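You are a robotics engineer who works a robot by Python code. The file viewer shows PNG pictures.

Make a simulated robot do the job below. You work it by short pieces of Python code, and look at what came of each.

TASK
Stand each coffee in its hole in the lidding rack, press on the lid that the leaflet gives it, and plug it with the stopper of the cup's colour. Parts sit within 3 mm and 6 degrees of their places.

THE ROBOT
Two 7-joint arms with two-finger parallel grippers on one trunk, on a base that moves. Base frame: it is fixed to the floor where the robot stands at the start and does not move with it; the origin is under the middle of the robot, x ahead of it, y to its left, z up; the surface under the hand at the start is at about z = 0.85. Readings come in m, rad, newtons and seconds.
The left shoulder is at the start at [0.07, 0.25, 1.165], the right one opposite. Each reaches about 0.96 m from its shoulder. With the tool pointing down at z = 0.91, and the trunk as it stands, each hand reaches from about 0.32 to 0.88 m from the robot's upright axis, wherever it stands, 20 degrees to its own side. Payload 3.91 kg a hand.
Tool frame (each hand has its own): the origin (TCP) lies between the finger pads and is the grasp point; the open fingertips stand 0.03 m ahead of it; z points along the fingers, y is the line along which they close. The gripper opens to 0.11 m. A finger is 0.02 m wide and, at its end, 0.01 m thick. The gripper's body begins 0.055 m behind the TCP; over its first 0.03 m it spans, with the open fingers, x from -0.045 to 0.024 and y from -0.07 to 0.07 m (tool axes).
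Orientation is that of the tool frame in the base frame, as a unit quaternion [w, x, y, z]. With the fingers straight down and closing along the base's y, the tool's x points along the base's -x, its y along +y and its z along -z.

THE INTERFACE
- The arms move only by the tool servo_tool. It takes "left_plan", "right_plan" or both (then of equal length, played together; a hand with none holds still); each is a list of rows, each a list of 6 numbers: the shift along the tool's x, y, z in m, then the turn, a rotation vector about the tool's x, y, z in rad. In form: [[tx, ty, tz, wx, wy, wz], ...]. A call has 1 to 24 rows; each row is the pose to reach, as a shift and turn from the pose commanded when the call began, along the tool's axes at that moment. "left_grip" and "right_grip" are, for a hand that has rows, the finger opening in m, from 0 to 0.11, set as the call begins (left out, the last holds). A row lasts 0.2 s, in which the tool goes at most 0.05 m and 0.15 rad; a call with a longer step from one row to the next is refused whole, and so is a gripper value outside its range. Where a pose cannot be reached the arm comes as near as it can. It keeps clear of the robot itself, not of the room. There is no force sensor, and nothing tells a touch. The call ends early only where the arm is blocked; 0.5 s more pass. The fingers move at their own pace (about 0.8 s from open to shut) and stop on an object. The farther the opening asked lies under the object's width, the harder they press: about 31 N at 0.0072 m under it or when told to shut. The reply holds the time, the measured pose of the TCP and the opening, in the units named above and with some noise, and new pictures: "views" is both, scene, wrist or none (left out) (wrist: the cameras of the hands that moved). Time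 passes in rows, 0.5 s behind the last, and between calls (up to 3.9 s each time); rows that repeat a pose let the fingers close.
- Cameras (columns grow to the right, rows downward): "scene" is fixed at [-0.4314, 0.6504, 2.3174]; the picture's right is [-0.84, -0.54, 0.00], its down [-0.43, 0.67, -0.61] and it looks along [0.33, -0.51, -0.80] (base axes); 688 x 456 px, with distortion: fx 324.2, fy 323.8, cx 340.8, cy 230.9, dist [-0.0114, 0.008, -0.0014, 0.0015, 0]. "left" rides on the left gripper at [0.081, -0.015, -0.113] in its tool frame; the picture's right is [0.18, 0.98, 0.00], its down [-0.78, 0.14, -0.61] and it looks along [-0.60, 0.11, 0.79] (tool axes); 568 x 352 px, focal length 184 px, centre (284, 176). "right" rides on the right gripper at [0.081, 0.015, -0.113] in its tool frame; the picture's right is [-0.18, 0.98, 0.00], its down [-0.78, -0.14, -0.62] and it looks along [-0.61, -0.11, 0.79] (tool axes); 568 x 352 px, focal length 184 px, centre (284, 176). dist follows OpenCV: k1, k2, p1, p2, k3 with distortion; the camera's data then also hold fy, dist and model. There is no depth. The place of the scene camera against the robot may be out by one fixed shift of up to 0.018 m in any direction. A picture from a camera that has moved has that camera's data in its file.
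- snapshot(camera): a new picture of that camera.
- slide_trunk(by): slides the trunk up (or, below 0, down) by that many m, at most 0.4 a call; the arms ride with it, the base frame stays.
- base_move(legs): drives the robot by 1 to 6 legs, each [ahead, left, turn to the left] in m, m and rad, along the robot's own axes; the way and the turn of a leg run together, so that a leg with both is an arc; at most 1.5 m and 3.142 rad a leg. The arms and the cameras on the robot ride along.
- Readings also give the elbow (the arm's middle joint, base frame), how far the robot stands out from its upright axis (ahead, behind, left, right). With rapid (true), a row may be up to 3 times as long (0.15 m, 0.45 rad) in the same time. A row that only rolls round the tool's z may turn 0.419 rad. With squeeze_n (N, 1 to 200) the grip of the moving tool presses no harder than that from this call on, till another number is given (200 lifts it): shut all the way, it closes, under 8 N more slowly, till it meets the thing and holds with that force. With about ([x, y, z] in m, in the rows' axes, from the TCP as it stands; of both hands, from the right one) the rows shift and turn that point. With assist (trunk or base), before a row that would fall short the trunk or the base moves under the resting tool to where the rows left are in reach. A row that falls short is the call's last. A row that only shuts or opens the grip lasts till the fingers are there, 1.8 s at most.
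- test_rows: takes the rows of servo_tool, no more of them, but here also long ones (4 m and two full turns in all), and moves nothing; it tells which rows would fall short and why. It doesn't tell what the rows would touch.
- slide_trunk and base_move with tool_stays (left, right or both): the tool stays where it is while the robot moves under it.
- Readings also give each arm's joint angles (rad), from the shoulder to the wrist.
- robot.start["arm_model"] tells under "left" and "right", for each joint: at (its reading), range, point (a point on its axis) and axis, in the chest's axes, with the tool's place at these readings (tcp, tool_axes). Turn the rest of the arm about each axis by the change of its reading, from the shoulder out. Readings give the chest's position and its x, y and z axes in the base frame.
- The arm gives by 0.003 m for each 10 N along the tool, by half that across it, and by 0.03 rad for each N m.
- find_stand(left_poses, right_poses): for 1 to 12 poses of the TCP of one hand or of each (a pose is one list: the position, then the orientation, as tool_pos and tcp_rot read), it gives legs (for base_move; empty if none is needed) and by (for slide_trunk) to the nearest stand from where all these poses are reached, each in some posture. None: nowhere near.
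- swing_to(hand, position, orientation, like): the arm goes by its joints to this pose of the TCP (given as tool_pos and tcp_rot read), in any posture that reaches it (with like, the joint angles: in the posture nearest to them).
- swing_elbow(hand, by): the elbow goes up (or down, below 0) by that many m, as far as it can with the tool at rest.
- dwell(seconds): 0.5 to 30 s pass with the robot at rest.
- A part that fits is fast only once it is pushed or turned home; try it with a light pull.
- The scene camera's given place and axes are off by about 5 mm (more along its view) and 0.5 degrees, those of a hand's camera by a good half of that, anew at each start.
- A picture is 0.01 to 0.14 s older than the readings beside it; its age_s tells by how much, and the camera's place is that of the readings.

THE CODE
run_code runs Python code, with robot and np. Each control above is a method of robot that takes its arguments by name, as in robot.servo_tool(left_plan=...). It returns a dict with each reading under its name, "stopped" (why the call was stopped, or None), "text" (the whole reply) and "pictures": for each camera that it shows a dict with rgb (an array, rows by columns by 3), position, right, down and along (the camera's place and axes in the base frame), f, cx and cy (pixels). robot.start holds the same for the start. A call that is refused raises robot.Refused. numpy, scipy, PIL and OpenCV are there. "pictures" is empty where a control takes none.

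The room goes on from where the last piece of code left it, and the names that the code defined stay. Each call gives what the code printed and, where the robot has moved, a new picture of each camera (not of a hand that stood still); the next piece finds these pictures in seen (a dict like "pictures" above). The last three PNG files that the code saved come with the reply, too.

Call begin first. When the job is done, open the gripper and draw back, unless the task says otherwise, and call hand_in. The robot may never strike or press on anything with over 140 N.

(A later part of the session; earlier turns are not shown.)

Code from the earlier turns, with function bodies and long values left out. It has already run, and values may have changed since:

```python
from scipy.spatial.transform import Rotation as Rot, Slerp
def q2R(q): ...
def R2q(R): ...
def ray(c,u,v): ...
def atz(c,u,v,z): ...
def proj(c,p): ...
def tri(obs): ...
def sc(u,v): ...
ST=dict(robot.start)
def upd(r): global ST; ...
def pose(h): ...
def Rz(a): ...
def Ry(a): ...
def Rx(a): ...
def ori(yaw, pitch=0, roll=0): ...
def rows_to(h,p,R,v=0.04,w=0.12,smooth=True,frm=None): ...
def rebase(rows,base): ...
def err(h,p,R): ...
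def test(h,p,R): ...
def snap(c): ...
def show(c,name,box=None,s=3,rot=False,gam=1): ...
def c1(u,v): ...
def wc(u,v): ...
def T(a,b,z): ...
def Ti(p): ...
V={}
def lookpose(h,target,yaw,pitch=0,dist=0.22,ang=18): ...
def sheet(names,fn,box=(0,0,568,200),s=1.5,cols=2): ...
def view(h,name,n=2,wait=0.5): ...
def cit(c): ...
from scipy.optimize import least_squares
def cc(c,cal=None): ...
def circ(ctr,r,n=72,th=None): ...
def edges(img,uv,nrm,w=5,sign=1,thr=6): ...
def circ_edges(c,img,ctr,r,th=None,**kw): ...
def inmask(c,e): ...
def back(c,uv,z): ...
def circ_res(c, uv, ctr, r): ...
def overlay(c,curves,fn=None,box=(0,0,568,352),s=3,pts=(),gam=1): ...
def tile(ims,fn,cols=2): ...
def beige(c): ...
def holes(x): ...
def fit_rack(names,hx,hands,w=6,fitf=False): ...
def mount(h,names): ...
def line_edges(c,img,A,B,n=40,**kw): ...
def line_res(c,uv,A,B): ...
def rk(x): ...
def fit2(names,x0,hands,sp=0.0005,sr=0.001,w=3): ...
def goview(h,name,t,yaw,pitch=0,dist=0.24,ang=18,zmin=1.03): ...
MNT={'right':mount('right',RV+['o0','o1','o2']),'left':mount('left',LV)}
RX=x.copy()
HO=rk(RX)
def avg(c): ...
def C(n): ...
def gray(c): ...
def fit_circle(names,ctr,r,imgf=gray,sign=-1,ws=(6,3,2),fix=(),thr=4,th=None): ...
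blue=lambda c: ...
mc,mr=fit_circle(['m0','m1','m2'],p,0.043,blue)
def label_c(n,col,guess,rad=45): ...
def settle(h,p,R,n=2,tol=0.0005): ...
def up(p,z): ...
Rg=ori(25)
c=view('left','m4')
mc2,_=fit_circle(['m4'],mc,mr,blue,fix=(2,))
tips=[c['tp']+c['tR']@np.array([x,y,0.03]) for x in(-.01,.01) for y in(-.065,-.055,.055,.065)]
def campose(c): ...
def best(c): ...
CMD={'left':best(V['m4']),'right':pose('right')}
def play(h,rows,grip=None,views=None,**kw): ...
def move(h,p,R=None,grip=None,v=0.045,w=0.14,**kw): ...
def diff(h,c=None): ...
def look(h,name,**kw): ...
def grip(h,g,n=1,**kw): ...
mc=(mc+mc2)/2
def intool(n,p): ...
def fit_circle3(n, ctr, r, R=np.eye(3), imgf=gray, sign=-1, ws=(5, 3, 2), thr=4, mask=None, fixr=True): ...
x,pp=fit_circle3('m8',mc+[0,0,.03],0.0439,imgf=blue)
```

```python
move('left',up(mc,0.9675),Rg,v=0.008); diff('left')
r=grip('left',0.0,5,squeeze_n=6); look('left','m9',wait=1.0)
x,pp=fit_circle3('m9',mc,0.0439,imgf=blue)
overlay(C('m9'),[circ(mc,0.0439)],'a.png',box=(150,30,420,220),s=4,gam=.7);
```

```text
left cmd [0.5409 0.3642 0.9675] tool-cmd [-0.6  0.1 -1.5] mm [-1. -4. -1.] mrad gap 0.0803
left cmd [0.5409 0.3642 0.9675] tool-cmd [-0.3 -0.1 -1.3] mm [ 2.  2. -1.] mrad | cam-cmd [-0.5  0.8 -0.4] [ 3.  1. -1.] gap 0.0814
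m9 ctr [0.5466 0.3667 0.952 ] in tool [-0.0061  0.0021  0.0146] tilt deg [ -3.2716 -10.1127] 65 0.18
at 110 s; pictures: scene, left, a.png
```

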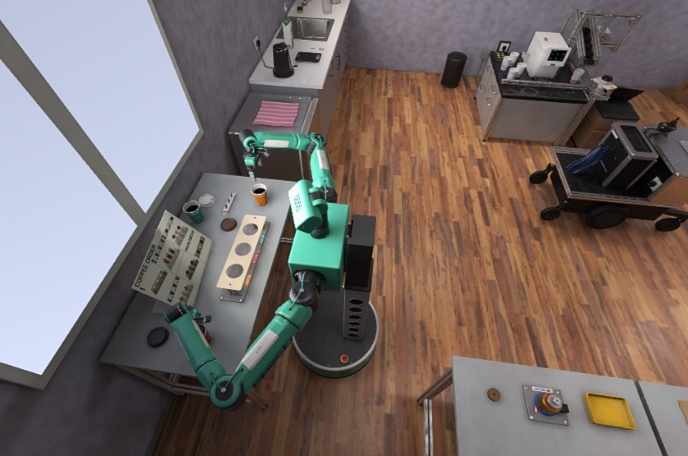

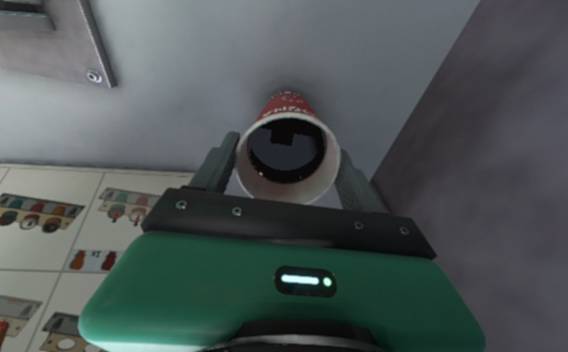

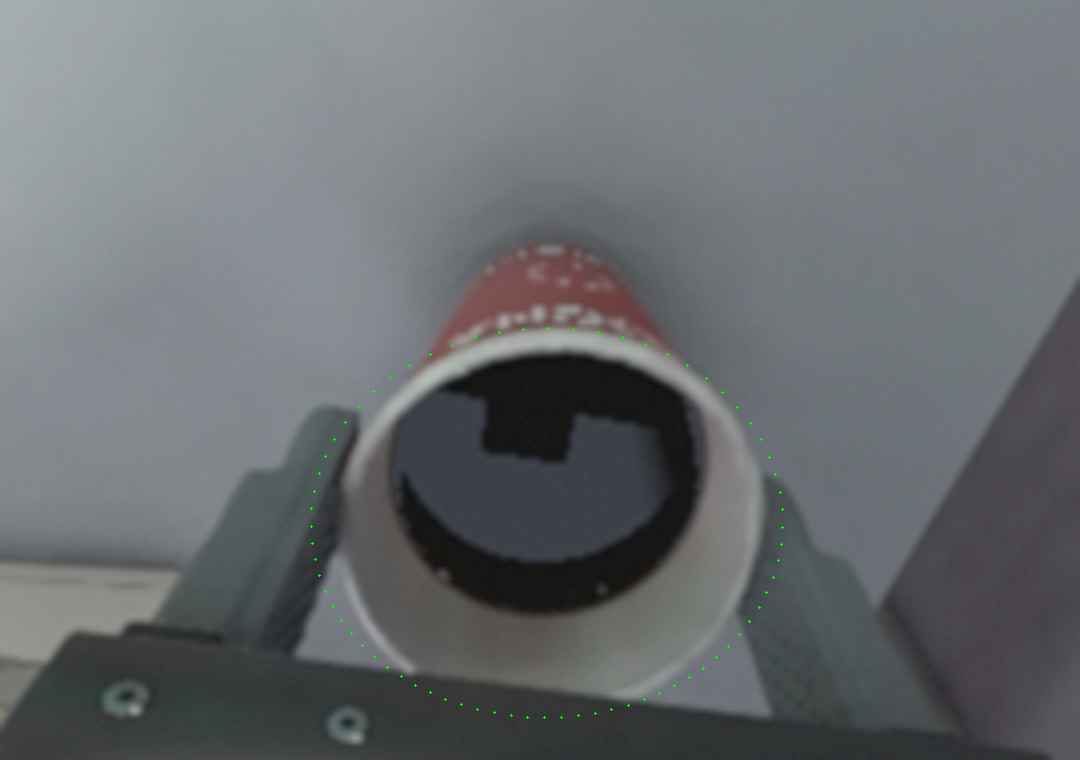

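```python
r=grip('left',0.10,3); look('left','m10',wait=1.0)
mc3,_=fit_circle(['m10'],mc,0.0439,blue,fix=(2,))
overlay(C('m10'),[circ(mc3,0.0439)],'a.png',box=(150,30,420,220),s=4,gam=.7);
```

```text
left cmd [0.5409 0.3642 0.9675] tool-cmd [-0.3  0.3 -1.6] mm [ 2.  2. -1.] mrad | cam-cmd [-0.6  1.2 -0.7] [ 3.  2. -1.] gap 0.1002
fit [0.5389 0.3645 0.9641] 0.042 [(44, 0.66)]
at 112 s; pictures: scene, left, a.png
```

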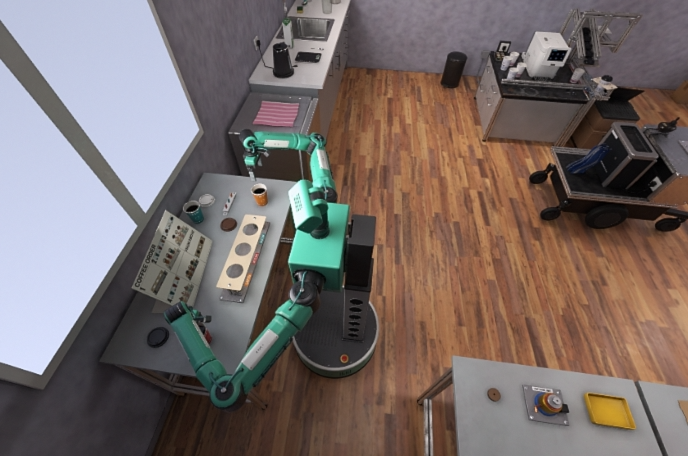

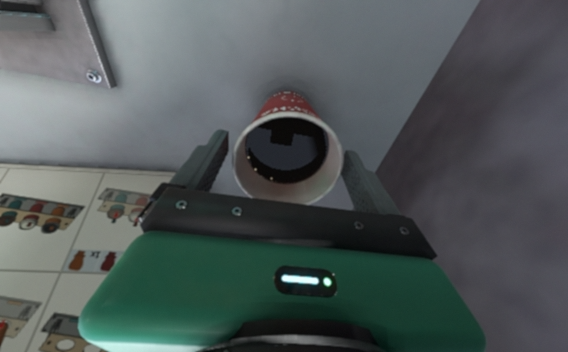

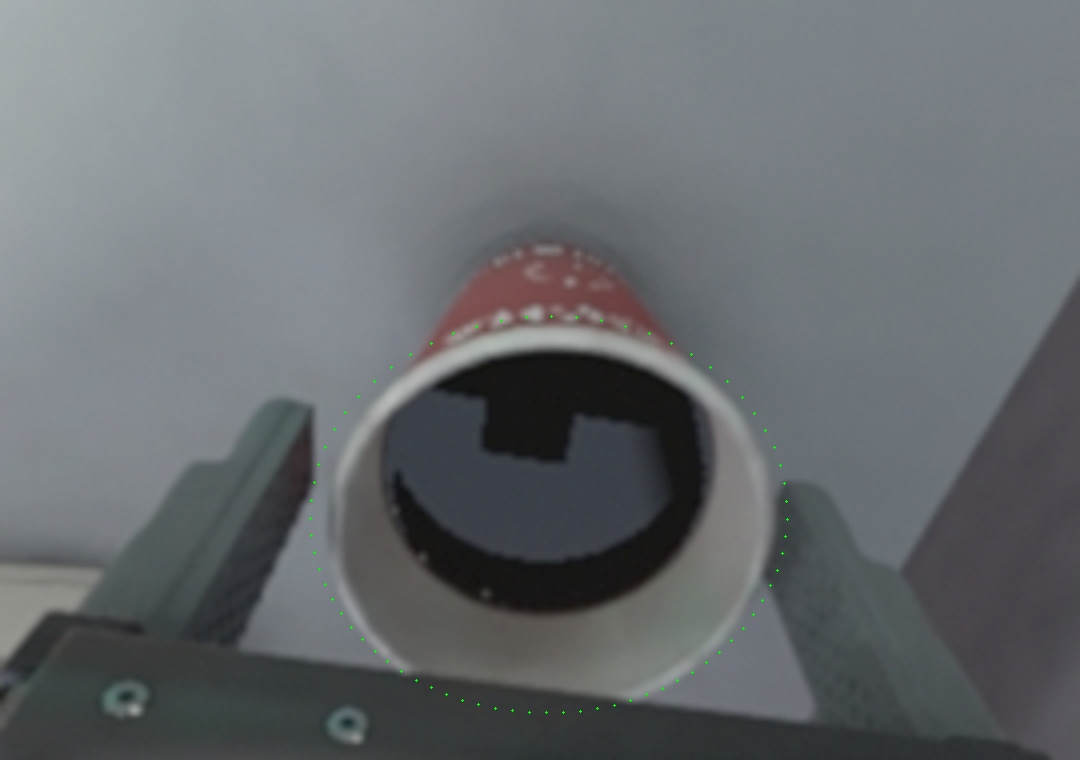

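```python
grip('left',0.11,2); look('left','m11',wait=2.0)
a,b=fit_circle(['m0','m1','m2','m3','m4','m5','m6'],mc,0.0439,blue)
fit_circle(['m6'],a,b,blue,fix=(2,)); fit_circle(['m11'],a,b,blue,fix=(2,))
tile([overlay(C(n),[circ(a,b)],box=(210,80,370,215),s=5,gam=.7) for n in['m6','m7','m10','m11']],'a.png')
```

```text
left cmd [0.5409 0.3642 0.9675] tool-cmd [-0.3 -0.  -1.4] mm [ 3.  3. -1.] mrad | cam-cmd [ 0.   0.7 -1. ] [ 4.  1. -1.] gap 0.11
fit [0.5413 0.3645 0.963 ] 0.044 [(72, 0.15), (72, 0.56), (72, 0.55), (72, 0.31), (72, 0.4), (68, 0.22), (42, 0.66)]
fit [0.5409 0.3645 0.963 ] 0.0434 [(43, 0.27)]
fit [0.5382 0.3648 0.963 ] 0.0409 [(38, 0.19)]
at 115 s; pictures: scene, left, a.png
```

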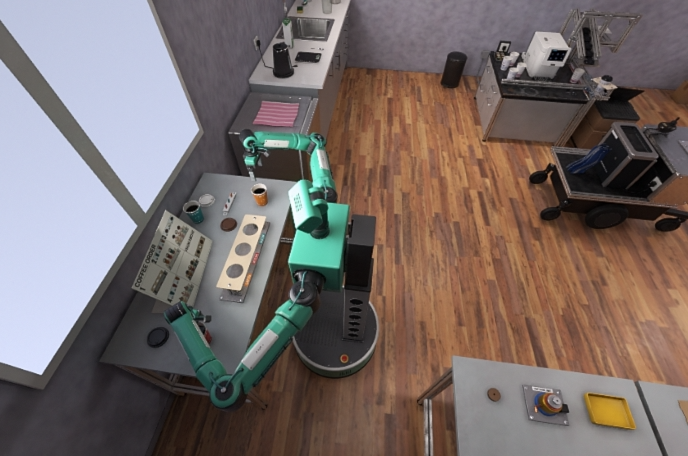

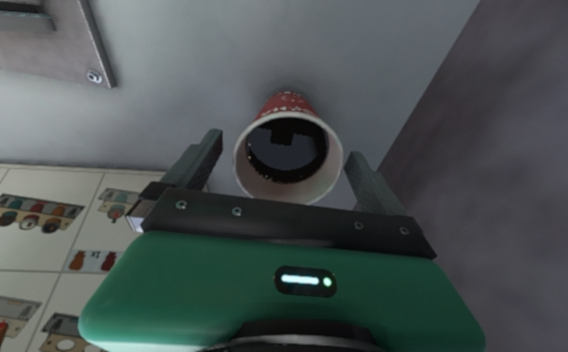

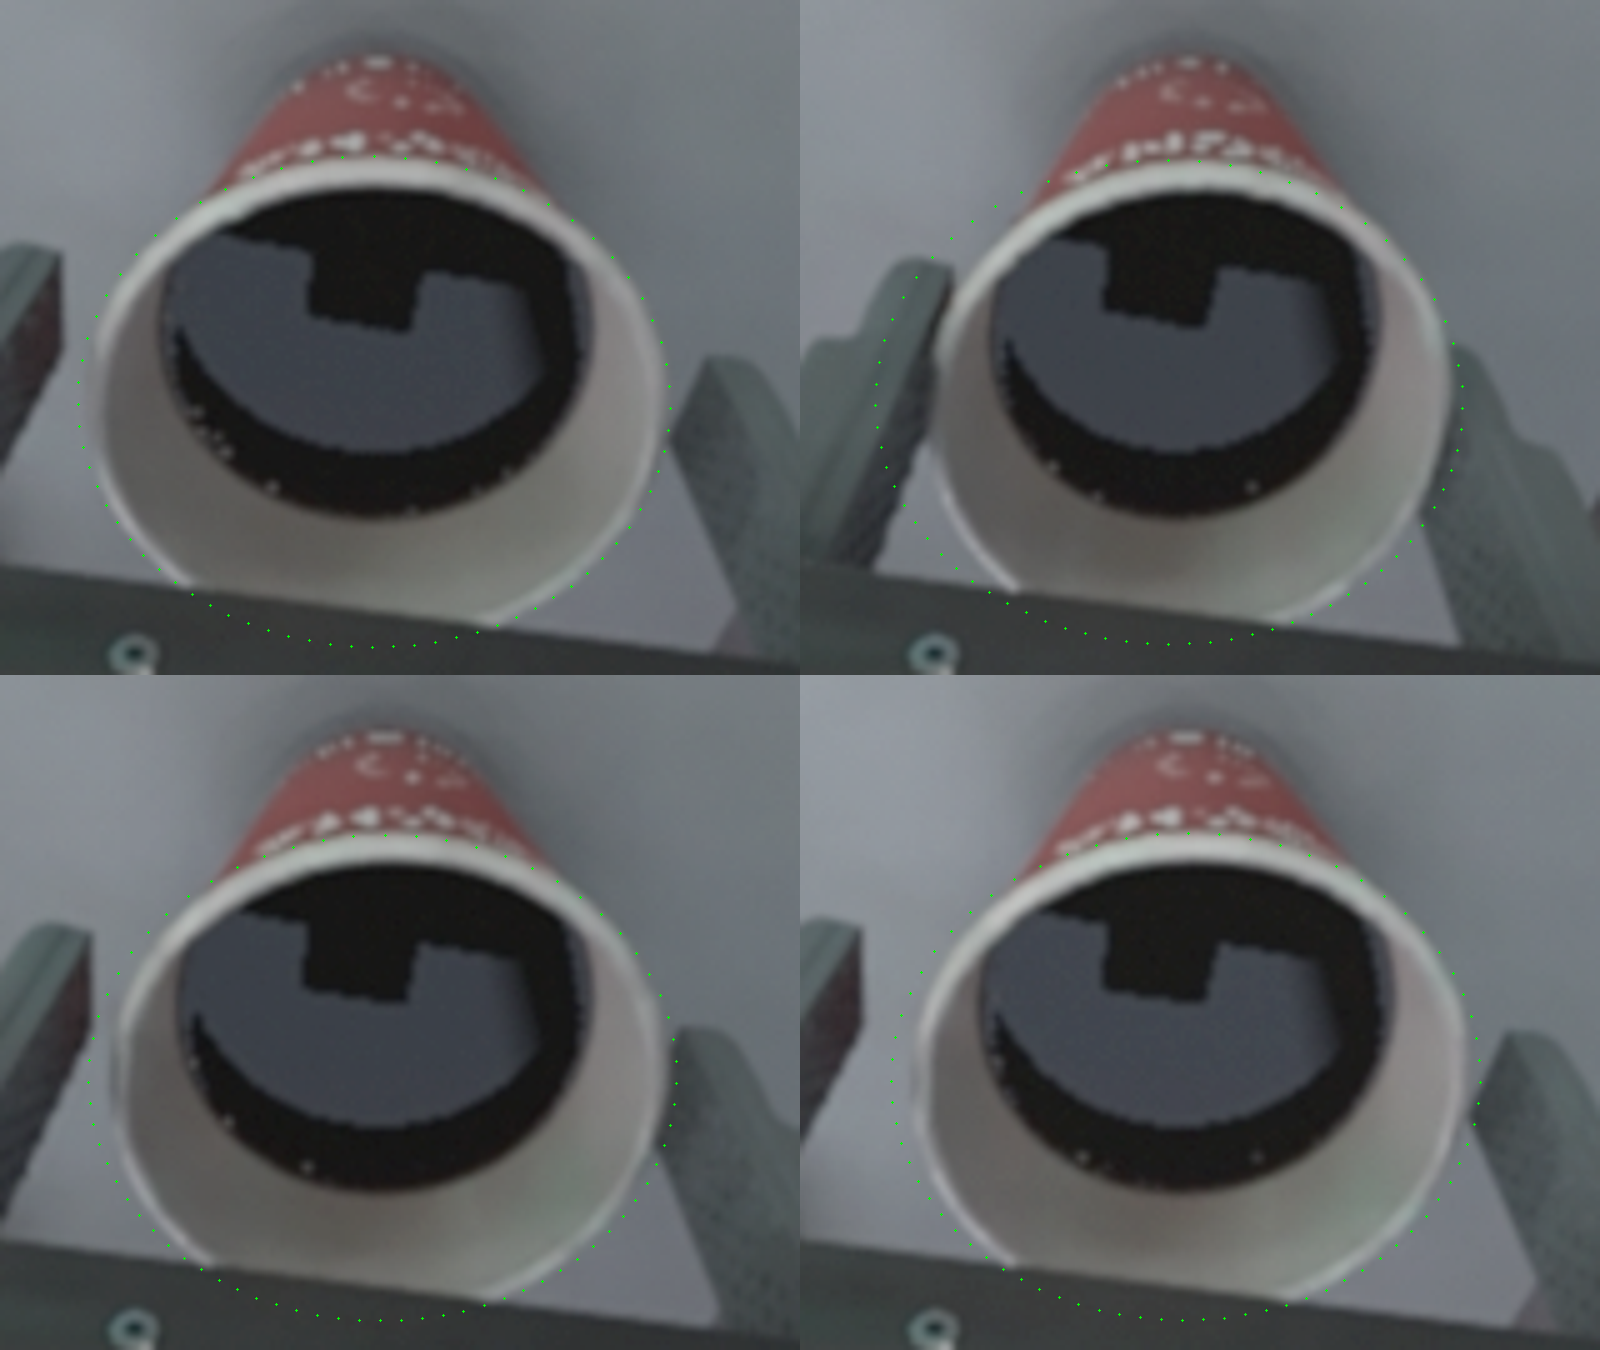

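```python
move('left',up(mc,1.03),Rg,v=0.02); look('left','m12',wait=5)
def radial(n,ctr,r,imgf=blue,sign=-1,w=4):
    c=C(n); e=circ_edges(c,imgf(V[n]),ctr,r,w=w,sign=sign,thr=3); p,_=back(c,e,ctr[2]); d=np.array([Ti(q-ctr) for q in p])
    th=np.arctan2(d[:,1],d[:,0]); rr=np.hypot(d[:,0],d[:,1])
    A=np.c_[np.ones_like(th),np.cos(th),np.sin(th),np.cos(2*th),np.sin(2*th)]
    s=least_squares(lambda k:(A@k-rr)*1000,np.r_[r,0,0,0,0],loss='cauchy',f_scale=0.3,x_scale=.001)
    print(n,'r,da,db,c2,s2 mm',(s.x*1000).round(2),len(th)); return th,rr
mc=a
import matplotlib
```

```text
left cmd [0.5409 0.3642 1.03  ] tool-cmd [-1.3 -0.1 -2. ] mm [ 3.  3. -1.] mrad | cam-cmd [-0.5 -1.5 -1.6] [2. 2. 0.] gap 0.11
Traceback (most recent call last):
  File "code25", line 10, in <module>
    import matplotlib
ModuleNotFoundError: No module named 'matplotlib'
at 121 s; pictures: scene, left
```

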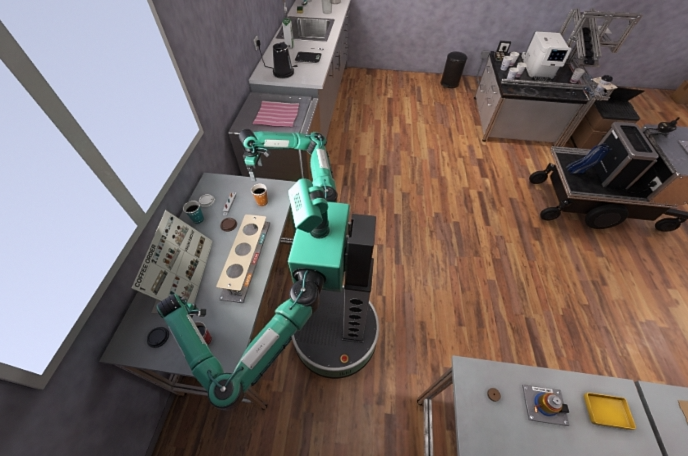

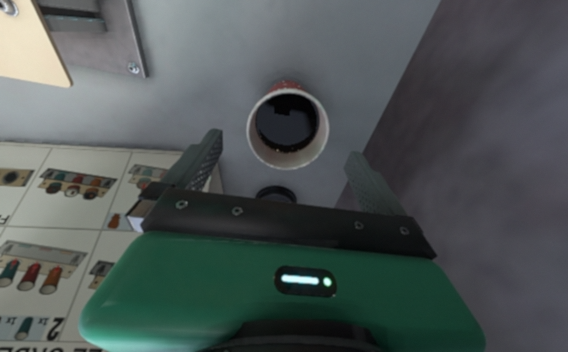

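```python
for n in('m3','m12'):
    th,rr=radial(n,mc,0.0435); o=np.argsort(th); print((rr[o]*1000).round(1)[::3])
tile([overlay(C(n),[circ(a,b)],box=(230,55,350,175),s=7,gam=.7) for n in['m3','m12']],'a.png')
```

```text
m3 r,da,db,c2,s2 mm [44.17 -0.34  0.35  0.28 -0.02] 72
[45.2 44.8 44.5 44.  43.8 43.7 43.5 43.5 43.6 43.9 43.6 44.  43.9 44.1
 44.  44.1 44.4 44.5 44.3 44.1 44.4 44.6 44.9 44.7]
m12 r,da,db,c2,s2 mm [43.38 -0.11  0.04  1.14 -0.  ] 72
[45.  44.9 44.1 43.3 42.6 42.4 42.2 42.4 42.8 43.5 44.  44.1 44.1 44.2
 43.3 43.4 43.1 42.5 42.4 42.5 42.6 43.4 44.2 44.4]
at 121 s; pictures: a.png
```

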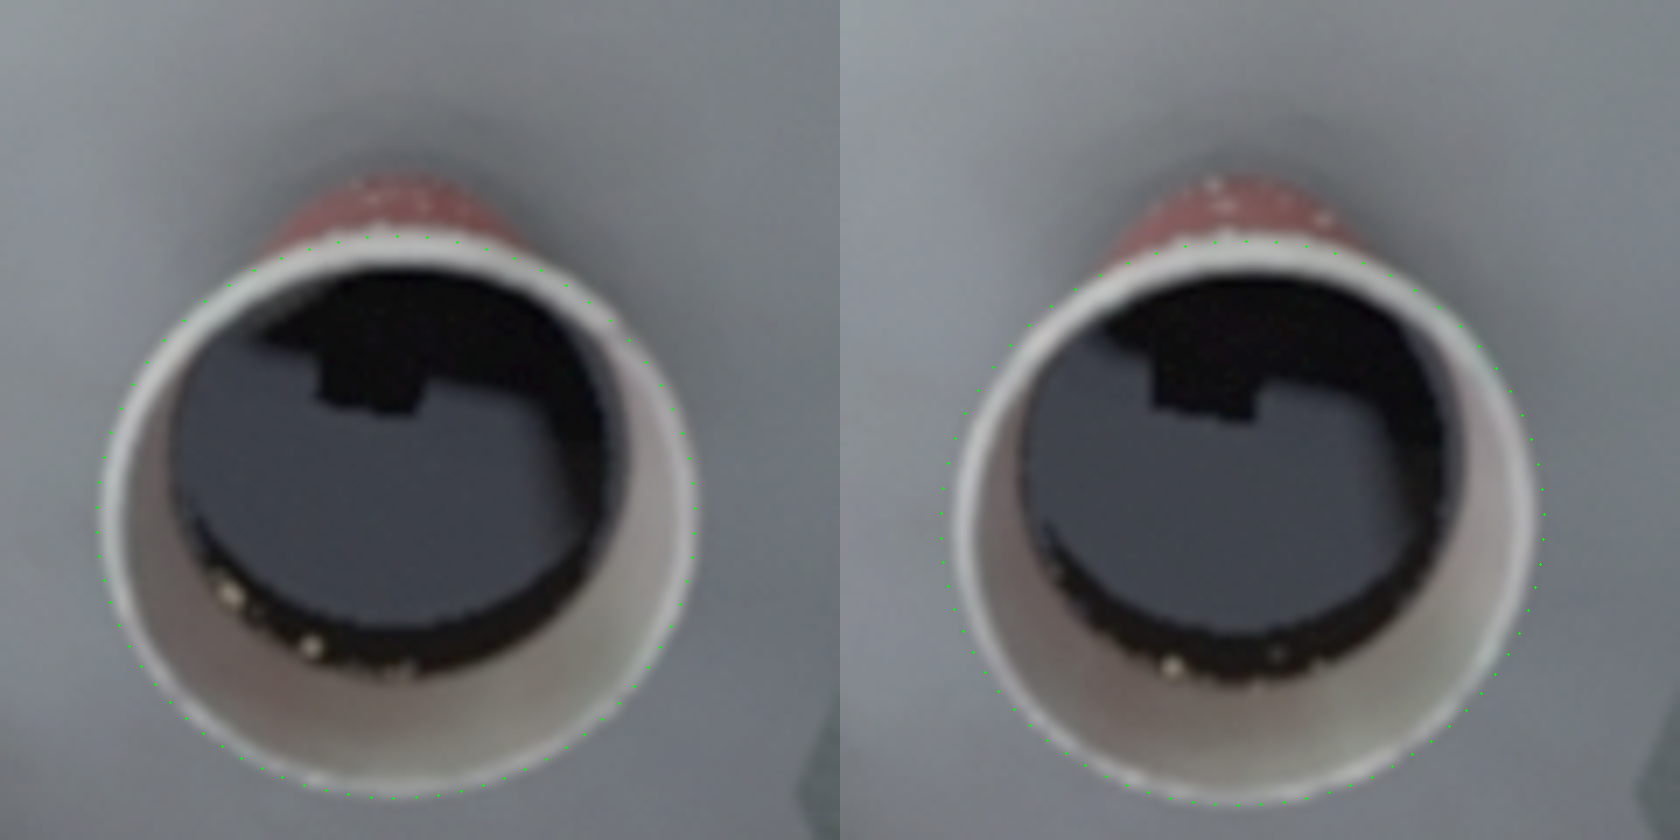

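```python
def resync(h,names):
    # shift the tracked command to the mean of what was measured
    dp=np.mean([best(V[n])[0]-V[n]['cmd'][0] for n in names],0)
    dR=Rot.from_matrix([best(V[n])[1]@V[n]['cmd'][1].T for n in names]).mean().as_matrix()
    p,R=CMD[h]; CMD[h]=(p+dp,dR@R); print('resync',Ti(dp)*1000)
resync('left',['m5','m6','m8','m9','m10','m11','m12'])
move('left',up(mc,0.968),Rg,grip=0.10,v=0.02); look('left','m13')
grip('left',0.091,2); diff('left')
grip('left',0.080,5,squeeze_n=4); look('left','m14',wait=1.0)
move('left',up(mc,0.976),Rg,v=0.004); look('left','m15',wait=1.0)
tile([overlay(C(n),[],box=(210,80,370,215),s=4,gam=.7) for n in['m13','m14','m15']],'a.png',3)
```

```text
resync [-0.4574  0.8101 -1.1876]
left cmd [0.5413 0.3645 0.968 ] tool-cmd [-0.4 -0.8 -0.5] mm [ 2. -0. -1.] mrad | cam-cmd [ 0.2 -0.8 -0.1] [ 3. -2.  1.] gap 0.1049
left cmd [0.5413 0.3645 0.968 ] tool-cmd [-0.3 -1.1 -0.4] mm [-4. -1. -1.] mrad gap 0.0916
left cmd [0.5413 0.3645 0.968 ] tool-cmd [-0.3 -0.6 -0.4] mm [-4.  1. -1.] mrad | cam-cmd [ 1.  -0.9  0.4] [-1. -1. -1.] gap 0.0856
left cmd [0.5413 0.3645 0.976 ] tool-cmd [ 0.1 -0.9 -0.6] mm [-4. -1. -1.] mrad | cam-cmd [ 1.6 -0.8 -1.6] [-2. -1. -2.] gap 0.0855
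at 130 s; pictures: scene, left, a.png
```

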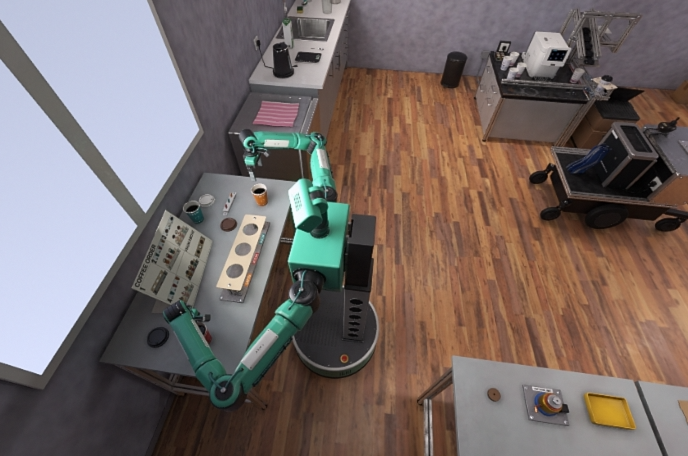

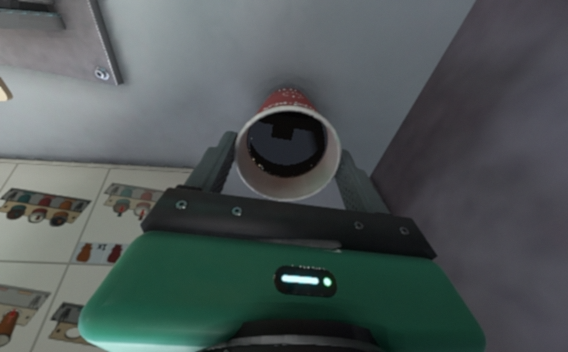

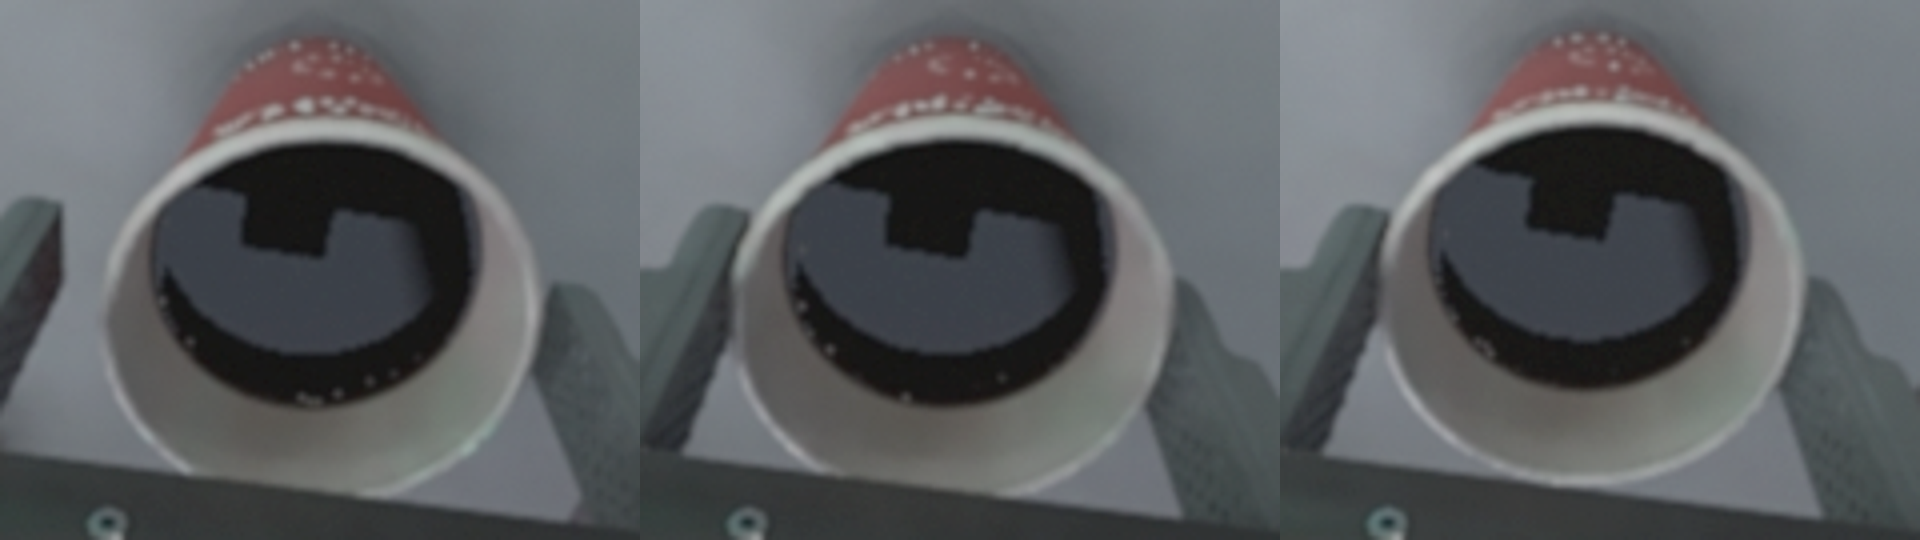

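```python
grip('left',0.092,3); diff('left')
move('left',up(mc,0.968),Rg,v=0.01); look('left','m13')
grip('left',0.078,5,squeeze_n=6); look('left','m14',wait=1.5)
move('left',up(mc,0.976),Rg,v=0.004); look('left','m15',wait=1.0)
tile([overlay(C(n),[],box=(210,80,370,215),s=4,gam=.7) for n in['m13','m14','m15']],'a.png',3)
```

```text
left cmd [0.5413 0.3645 0.976 ] tool-cmd [ 0.1 -0.7 -0.1] mm [-4.  1. -1.] mrad gap 0.0917
left cmd [0.5413 0.3645 0.968 ] tool-cmd [ 1.  -0.8  0. ] mm [-4.  1. -1.] mrad | cam-cmd [ 0.7 -1.3 -0.4] [-0. -1. -1.] gap 0.0917
left cmd [0.5413 0.3645 0.968 ] tool-cmd [ 0.2 -1.  -0.4] mm [ 2. -0. -3.] mrad | cam-cmd [ 0.6 -1.  -0.9] [ 2. -1.  1.] gap 0.0836
left cmd [0.5413 0.3645 0.976 ] tool-cmd [ 0.5 -0.8 -0.9] mm [-0. -0. -3.] mrad | cam-cmd [1.4 0.3 0.5] [ 1.  1. -0.] gap 0.0836
at 138 s; pictures: scene, a.png
```

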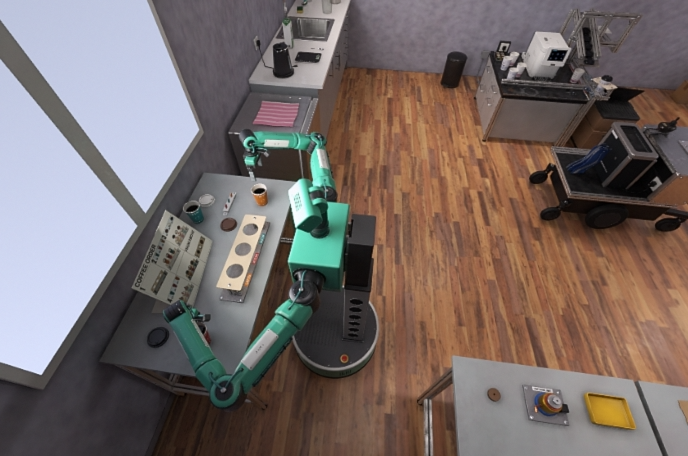

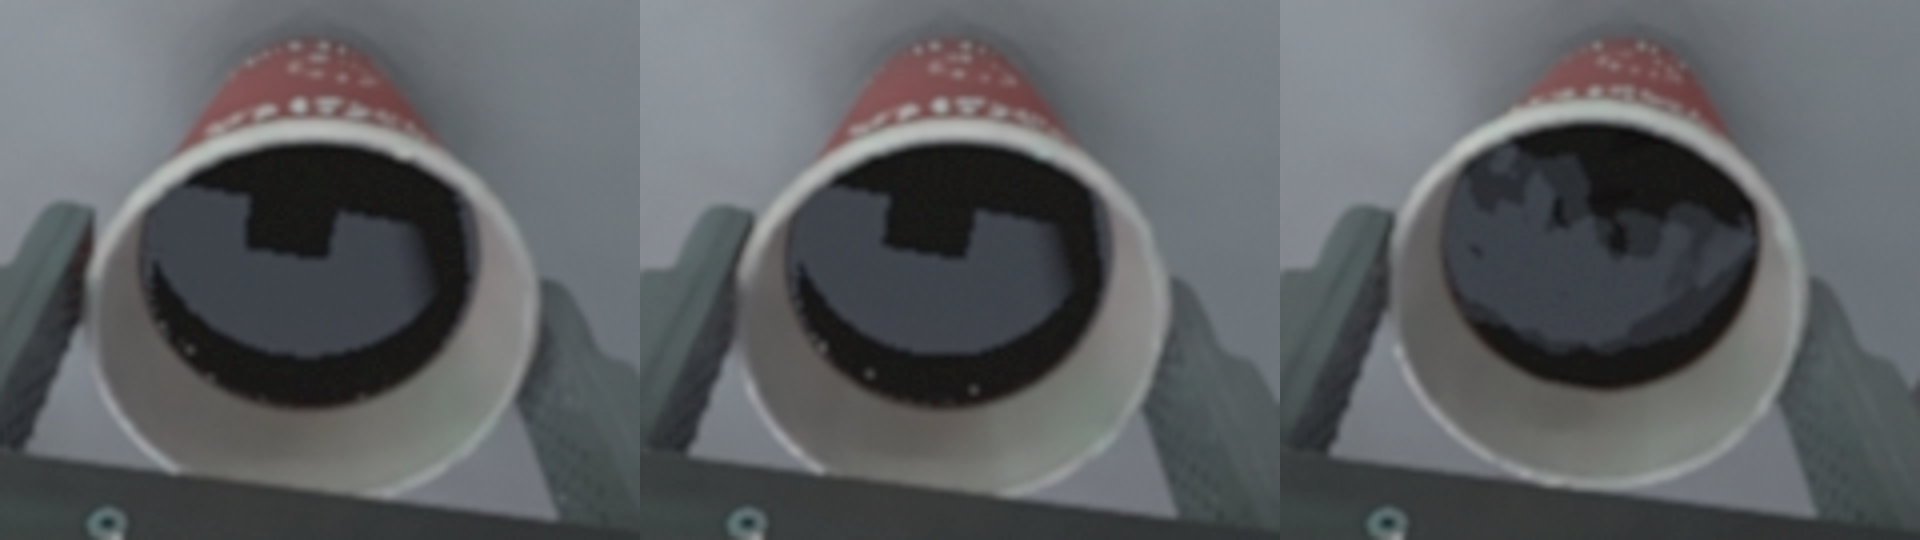

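```python
look('left','m16',wait=1.0)
grip('left',0.095,6); look('left','m17',wait=2)
move('left',up(mc,1.03),Rg,grip=0.11,v=0.02); look('left','m18',wait=2)
th,rr=radial('m18',mc,0.0435); o=np.argsort(th); print((rr[o]*1000).round(1)[::3])
tile([overlay(C(n),[circ(mc,0.044)],box=(210,60,370,215),s=4,gam=.7) for n in['m16','m17','m18']],'a.png',3)
```

```text
left cmd [0.5413 0.3645 0.976 ] tool-cmd [ 0.5 -0.8 -0.9] mm [-0. -0. -3.] mrad | cam-cmd [1.3 0.3 0.5] [1. 2. 0.] gap 0.0836
left cmd [0.5413 0.3645 0.976 ] tool-cmd [-0.  -1.7  1.3] mm [ 2.  2. -3.] mrad | cam-cmd [ 0.  -0.3  0.7] [ 2.  1. -0.] gap 0.0956
left cmd [0.5413 0.3645 1.03  ] tool-cmd [-0.3  0.3  2.6] mm [ 2.  2. -3.] mrad | cam-cmd [-0.6 -0.6  1.3] [2. 2. 1.] gap 0.1096
m18 r,da,db,c2,s2 mm [43.72 -0.38  8.01 -0.01  0.1 ] 29
[44.4 41.9 40.3 39.1 41.  43.4 45.4 47.6 48.8 45.6]
at 147 s; pictures: scene, left, a.png
```

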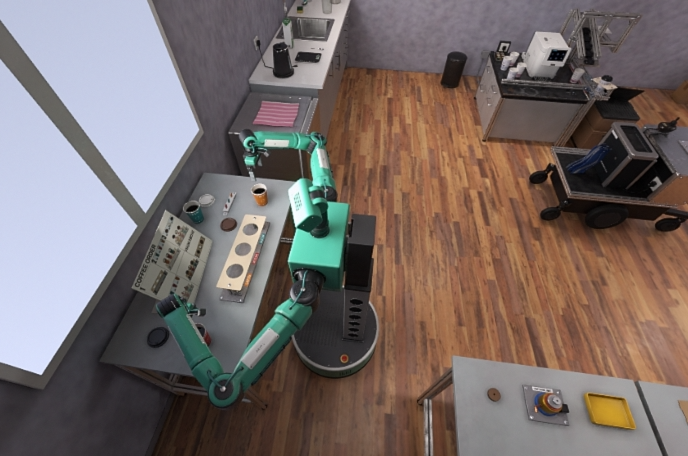

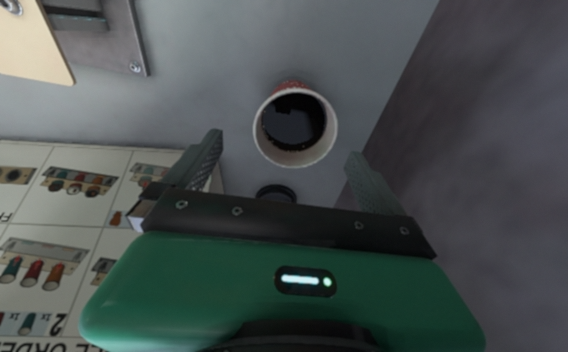

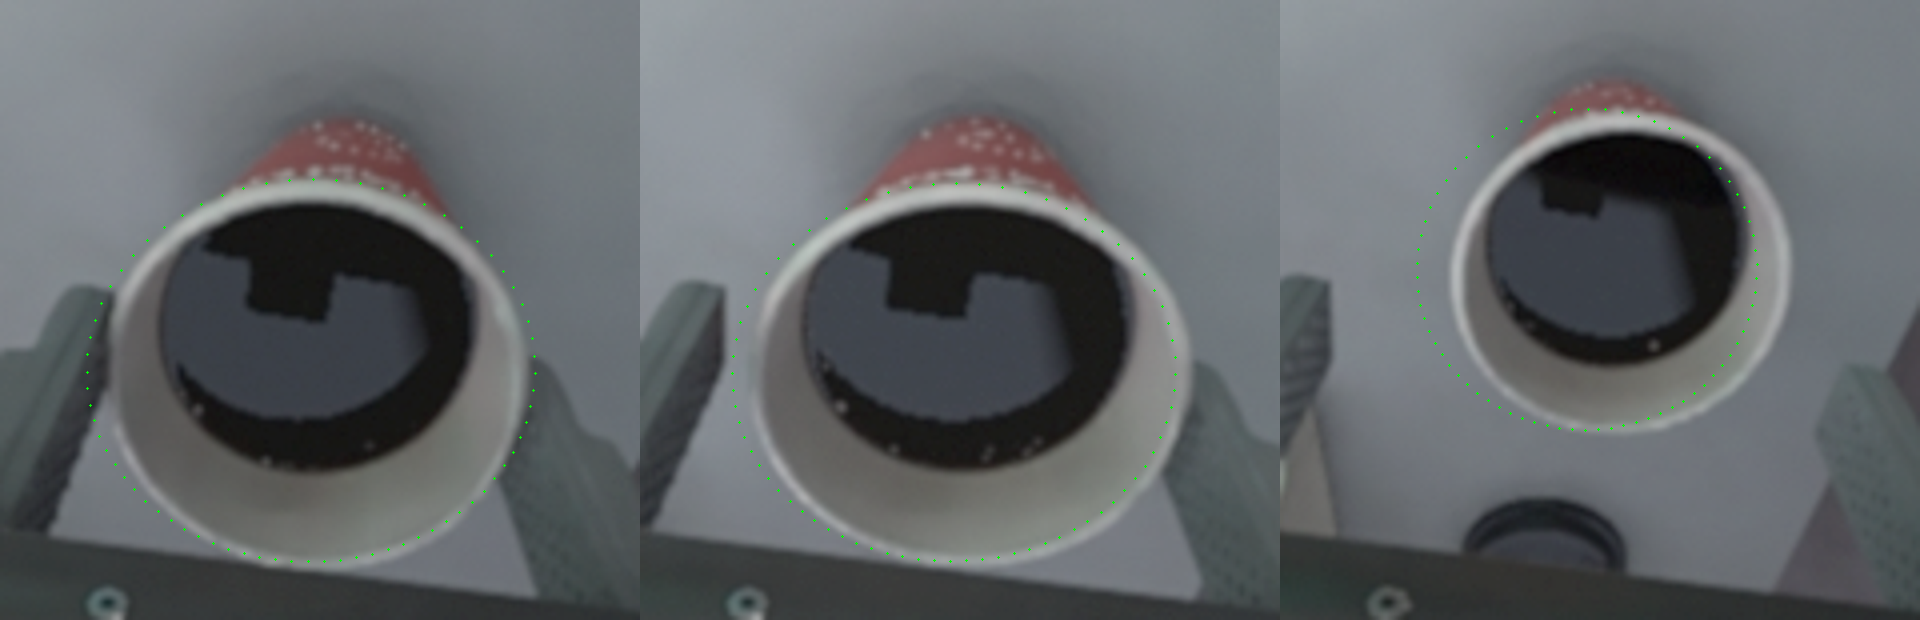

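```python
mc,_=fit_circle(['m18'],mc+T(0,0.008,0),0.044,blue,fix=(2,)); radial('m18',mc,0.044)
move('left',up(mc,1.0),Rg,v=0.02,squeeze_n=12); look('left','m19')
mc2,_=fit_circle(['m19'],mc,0.044,blue,fix=(2,)); mc=(mc+mc2)/2
move('left',up(mc,0.967),Rg,v=0.02,grip=0.10); look('left','m20')
grip('left',0.091,2)
grip('left',0.07,4,squeeze_n=12); look('left','m21',wait=0.5)
move('left',up(mc,0.98),Rg,v=0.005); look('left','m22',wait=1.0)
tile([overlay(C(n),[],box=(210,80,370,215),s=4,gam=.7) for n in['m20','m21','m22']],'a.png',3)
```

```text
fit [0.5409 0.3733 0.963 ] 0.0443 [(72, 0.18)]
m18 r,da,db,c2,s2 mm [44.3   0.07 -0.01  0.23  0.01] 72
left cmd [0.5409 0.3733 1.    ] tool-cmd [-2.5  0.4 -0.9] mm [ 2.  2. -3.] mrad | cam-cmd [-1.8  0.1  0.7] [ 2.  1. -1.] gap 0.1096
fit [0.5409 0.3737 0.963 ] 0.0442 [(72, 0.18)]
left cmd [0.5409 0.3735 0.967 ] tool-cmd [-1.4 -0.7 -0.6] mm [ 3. -3. -1.] mrad | cam-cmd [-0.6  0.3 -1. ] [ 1. -3.  2.] gap 0.1003
left cmd [0.5409 0.3735 0.967 ] tool-cmd [-1.4  0.4 -0.4] mm [-1. -6. -1.] mrad | cam-cmd [-2.  -0.3 -0.2] [ 0. -4. -1.] gap 0.0802
left cmd [0.5409 0.3735 0.98  ] tool-cmd [-0.1 -0.   1.2] mm [2. 2. 1.] mrad | cam-cmd [ 0.6 -0.5  0.6] [ 2. -2. -0.] gap 0.0802
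at 155 s; pictures: scene, left, a.png
```

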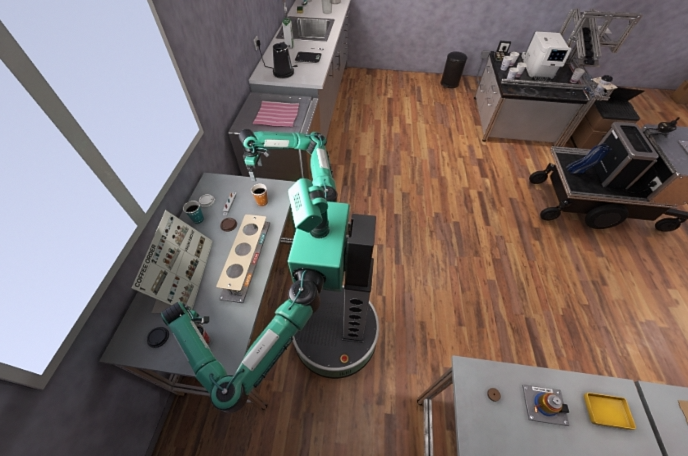

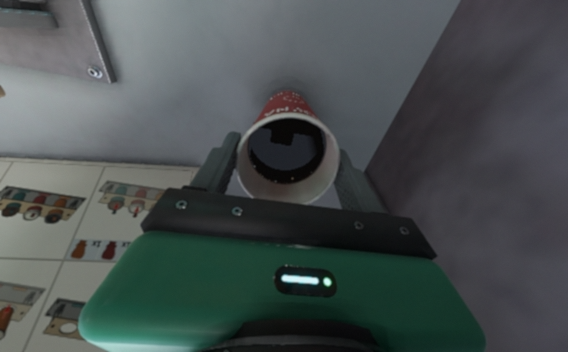

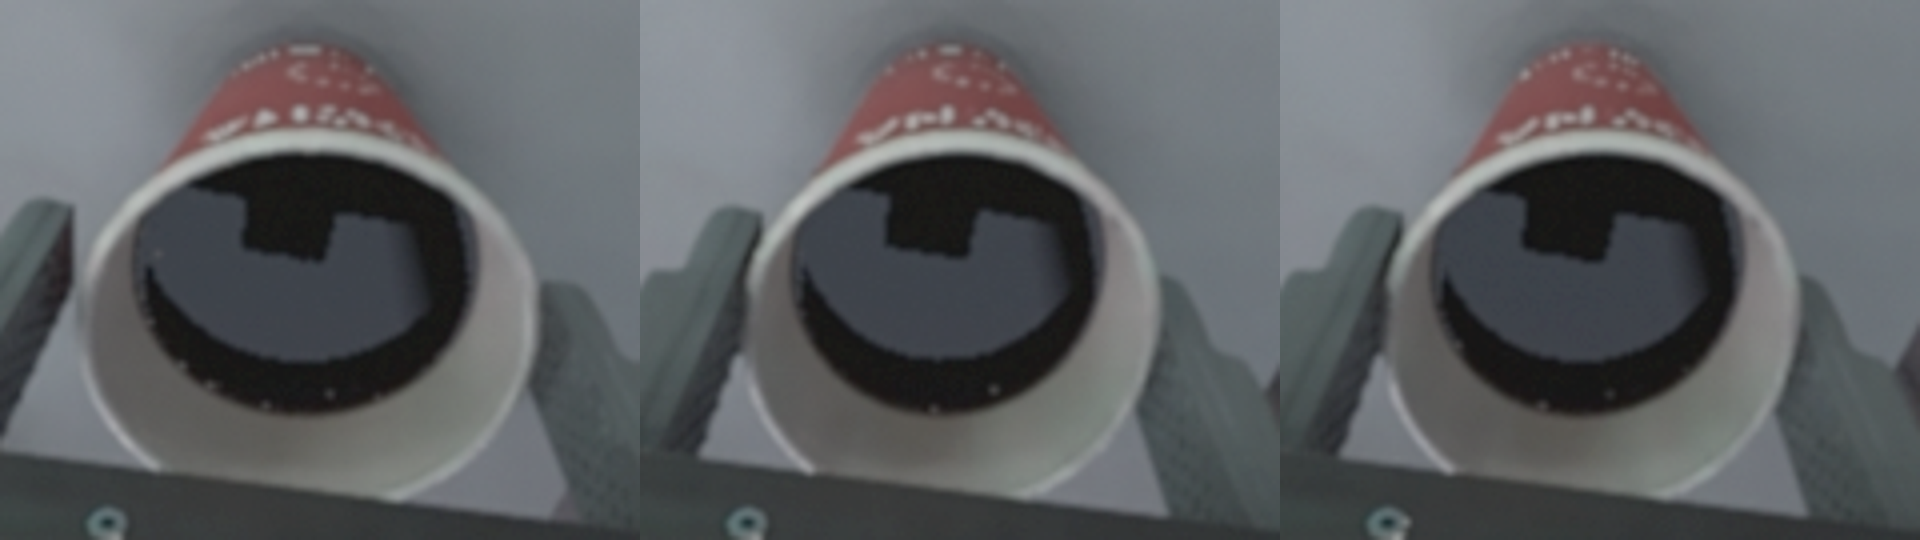

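```python
print(test('left',up(HO[1],1.085),Rg))
move('left',up(mc,1.085),Rg,v=0.02); look('left','m23')
move('left',up(HO[1],1.085),Rg,v=0.028); look('left','m24',wait=1.0)
tile([overlay(C(n),[circ(h,RX[5]) for h in HO],box=(130,30,450,215),s=3,gam=.7) for n in['m23','m24']],'a.png',2)
```

```text
every row is in reach
left cmd [0.5409 0.3735 1.085 ] tool-cmd [ 1.4 -0.8  0.7] mm [2. 2. 1.] mrad | cam-cmd [ 1.3 -1.4  0.3] [4. 0. 1.] gap 0.0802
left cmd [ 0.4788 -0.0809  1.085 ] tool-cmd [0.6 1.2 0.1] mm [-2. -2.  1.] mrad | cam-cmd [ 2.3 -0.   0.7] [-2.  0.  3.] gap 0.0802
at 165 s; pictures: scene, left, a.png
```

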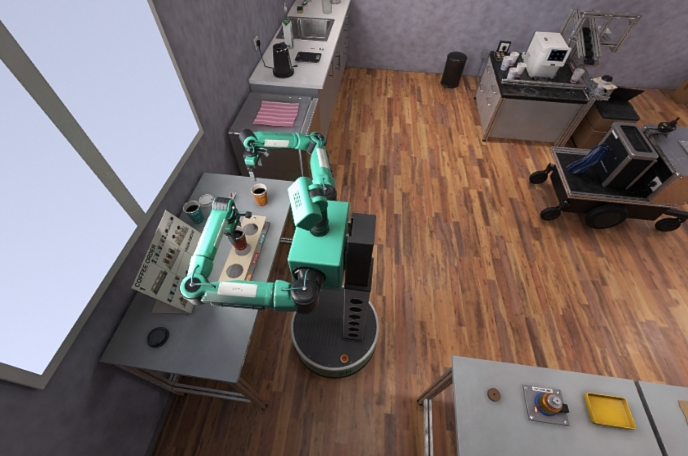

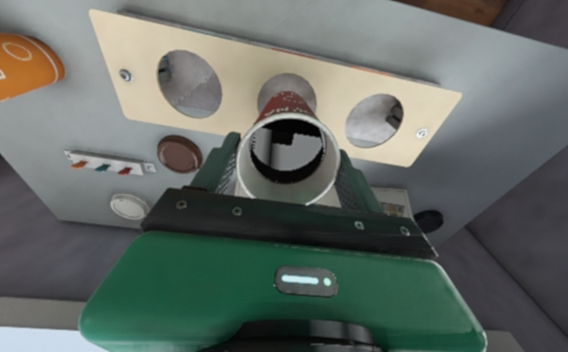

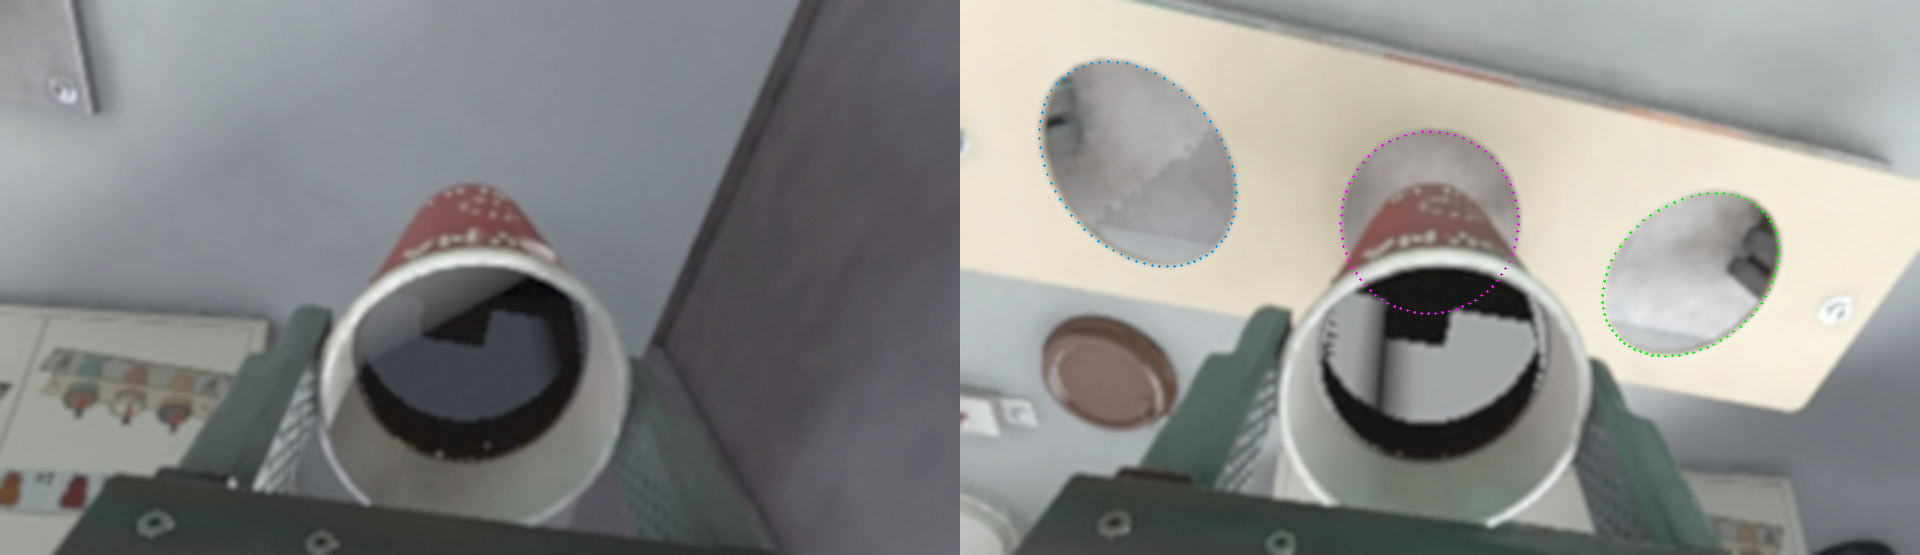

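```python
print('cup in tool',intool('m21',mc))
tgt=HO[1]+T(-0.002,0,0)
move('left',up(tgt,1.03),Rg,v=0.015); look('left','m25')
move('left',up(tgt,0.988),Rg,v=0.012); look('left','m26')
tile([overlay(C(n),[circ(h,RX[5]) for h in HO],box=(190,60,390,215),s=4,gam=.7) for n in['m25','m26']],'a.png',2)
```

```text
cup in tool [-0.0017 -0.      0.0037]
left cmd [ 0.4768 -0.0809  1.03  ] tool-cmd [1.4 0.2 1.4] mm [-2. -2.  1.] mrad | cam-cmd [2.3 0.7 1.7] [-1.  0. -0.] gap 0.0802
left cmd [ 0.4768 -0.0809  0.988 ] tool-cmd [ 1.  -0.   1.6] mm [-2. -2.  1.] mrad | cam-cmd [ 1.5 -0.7  3.9] [-2. -1.  1.] gap 0.0802
at 169 s; pictures: scene, left, a.png
```

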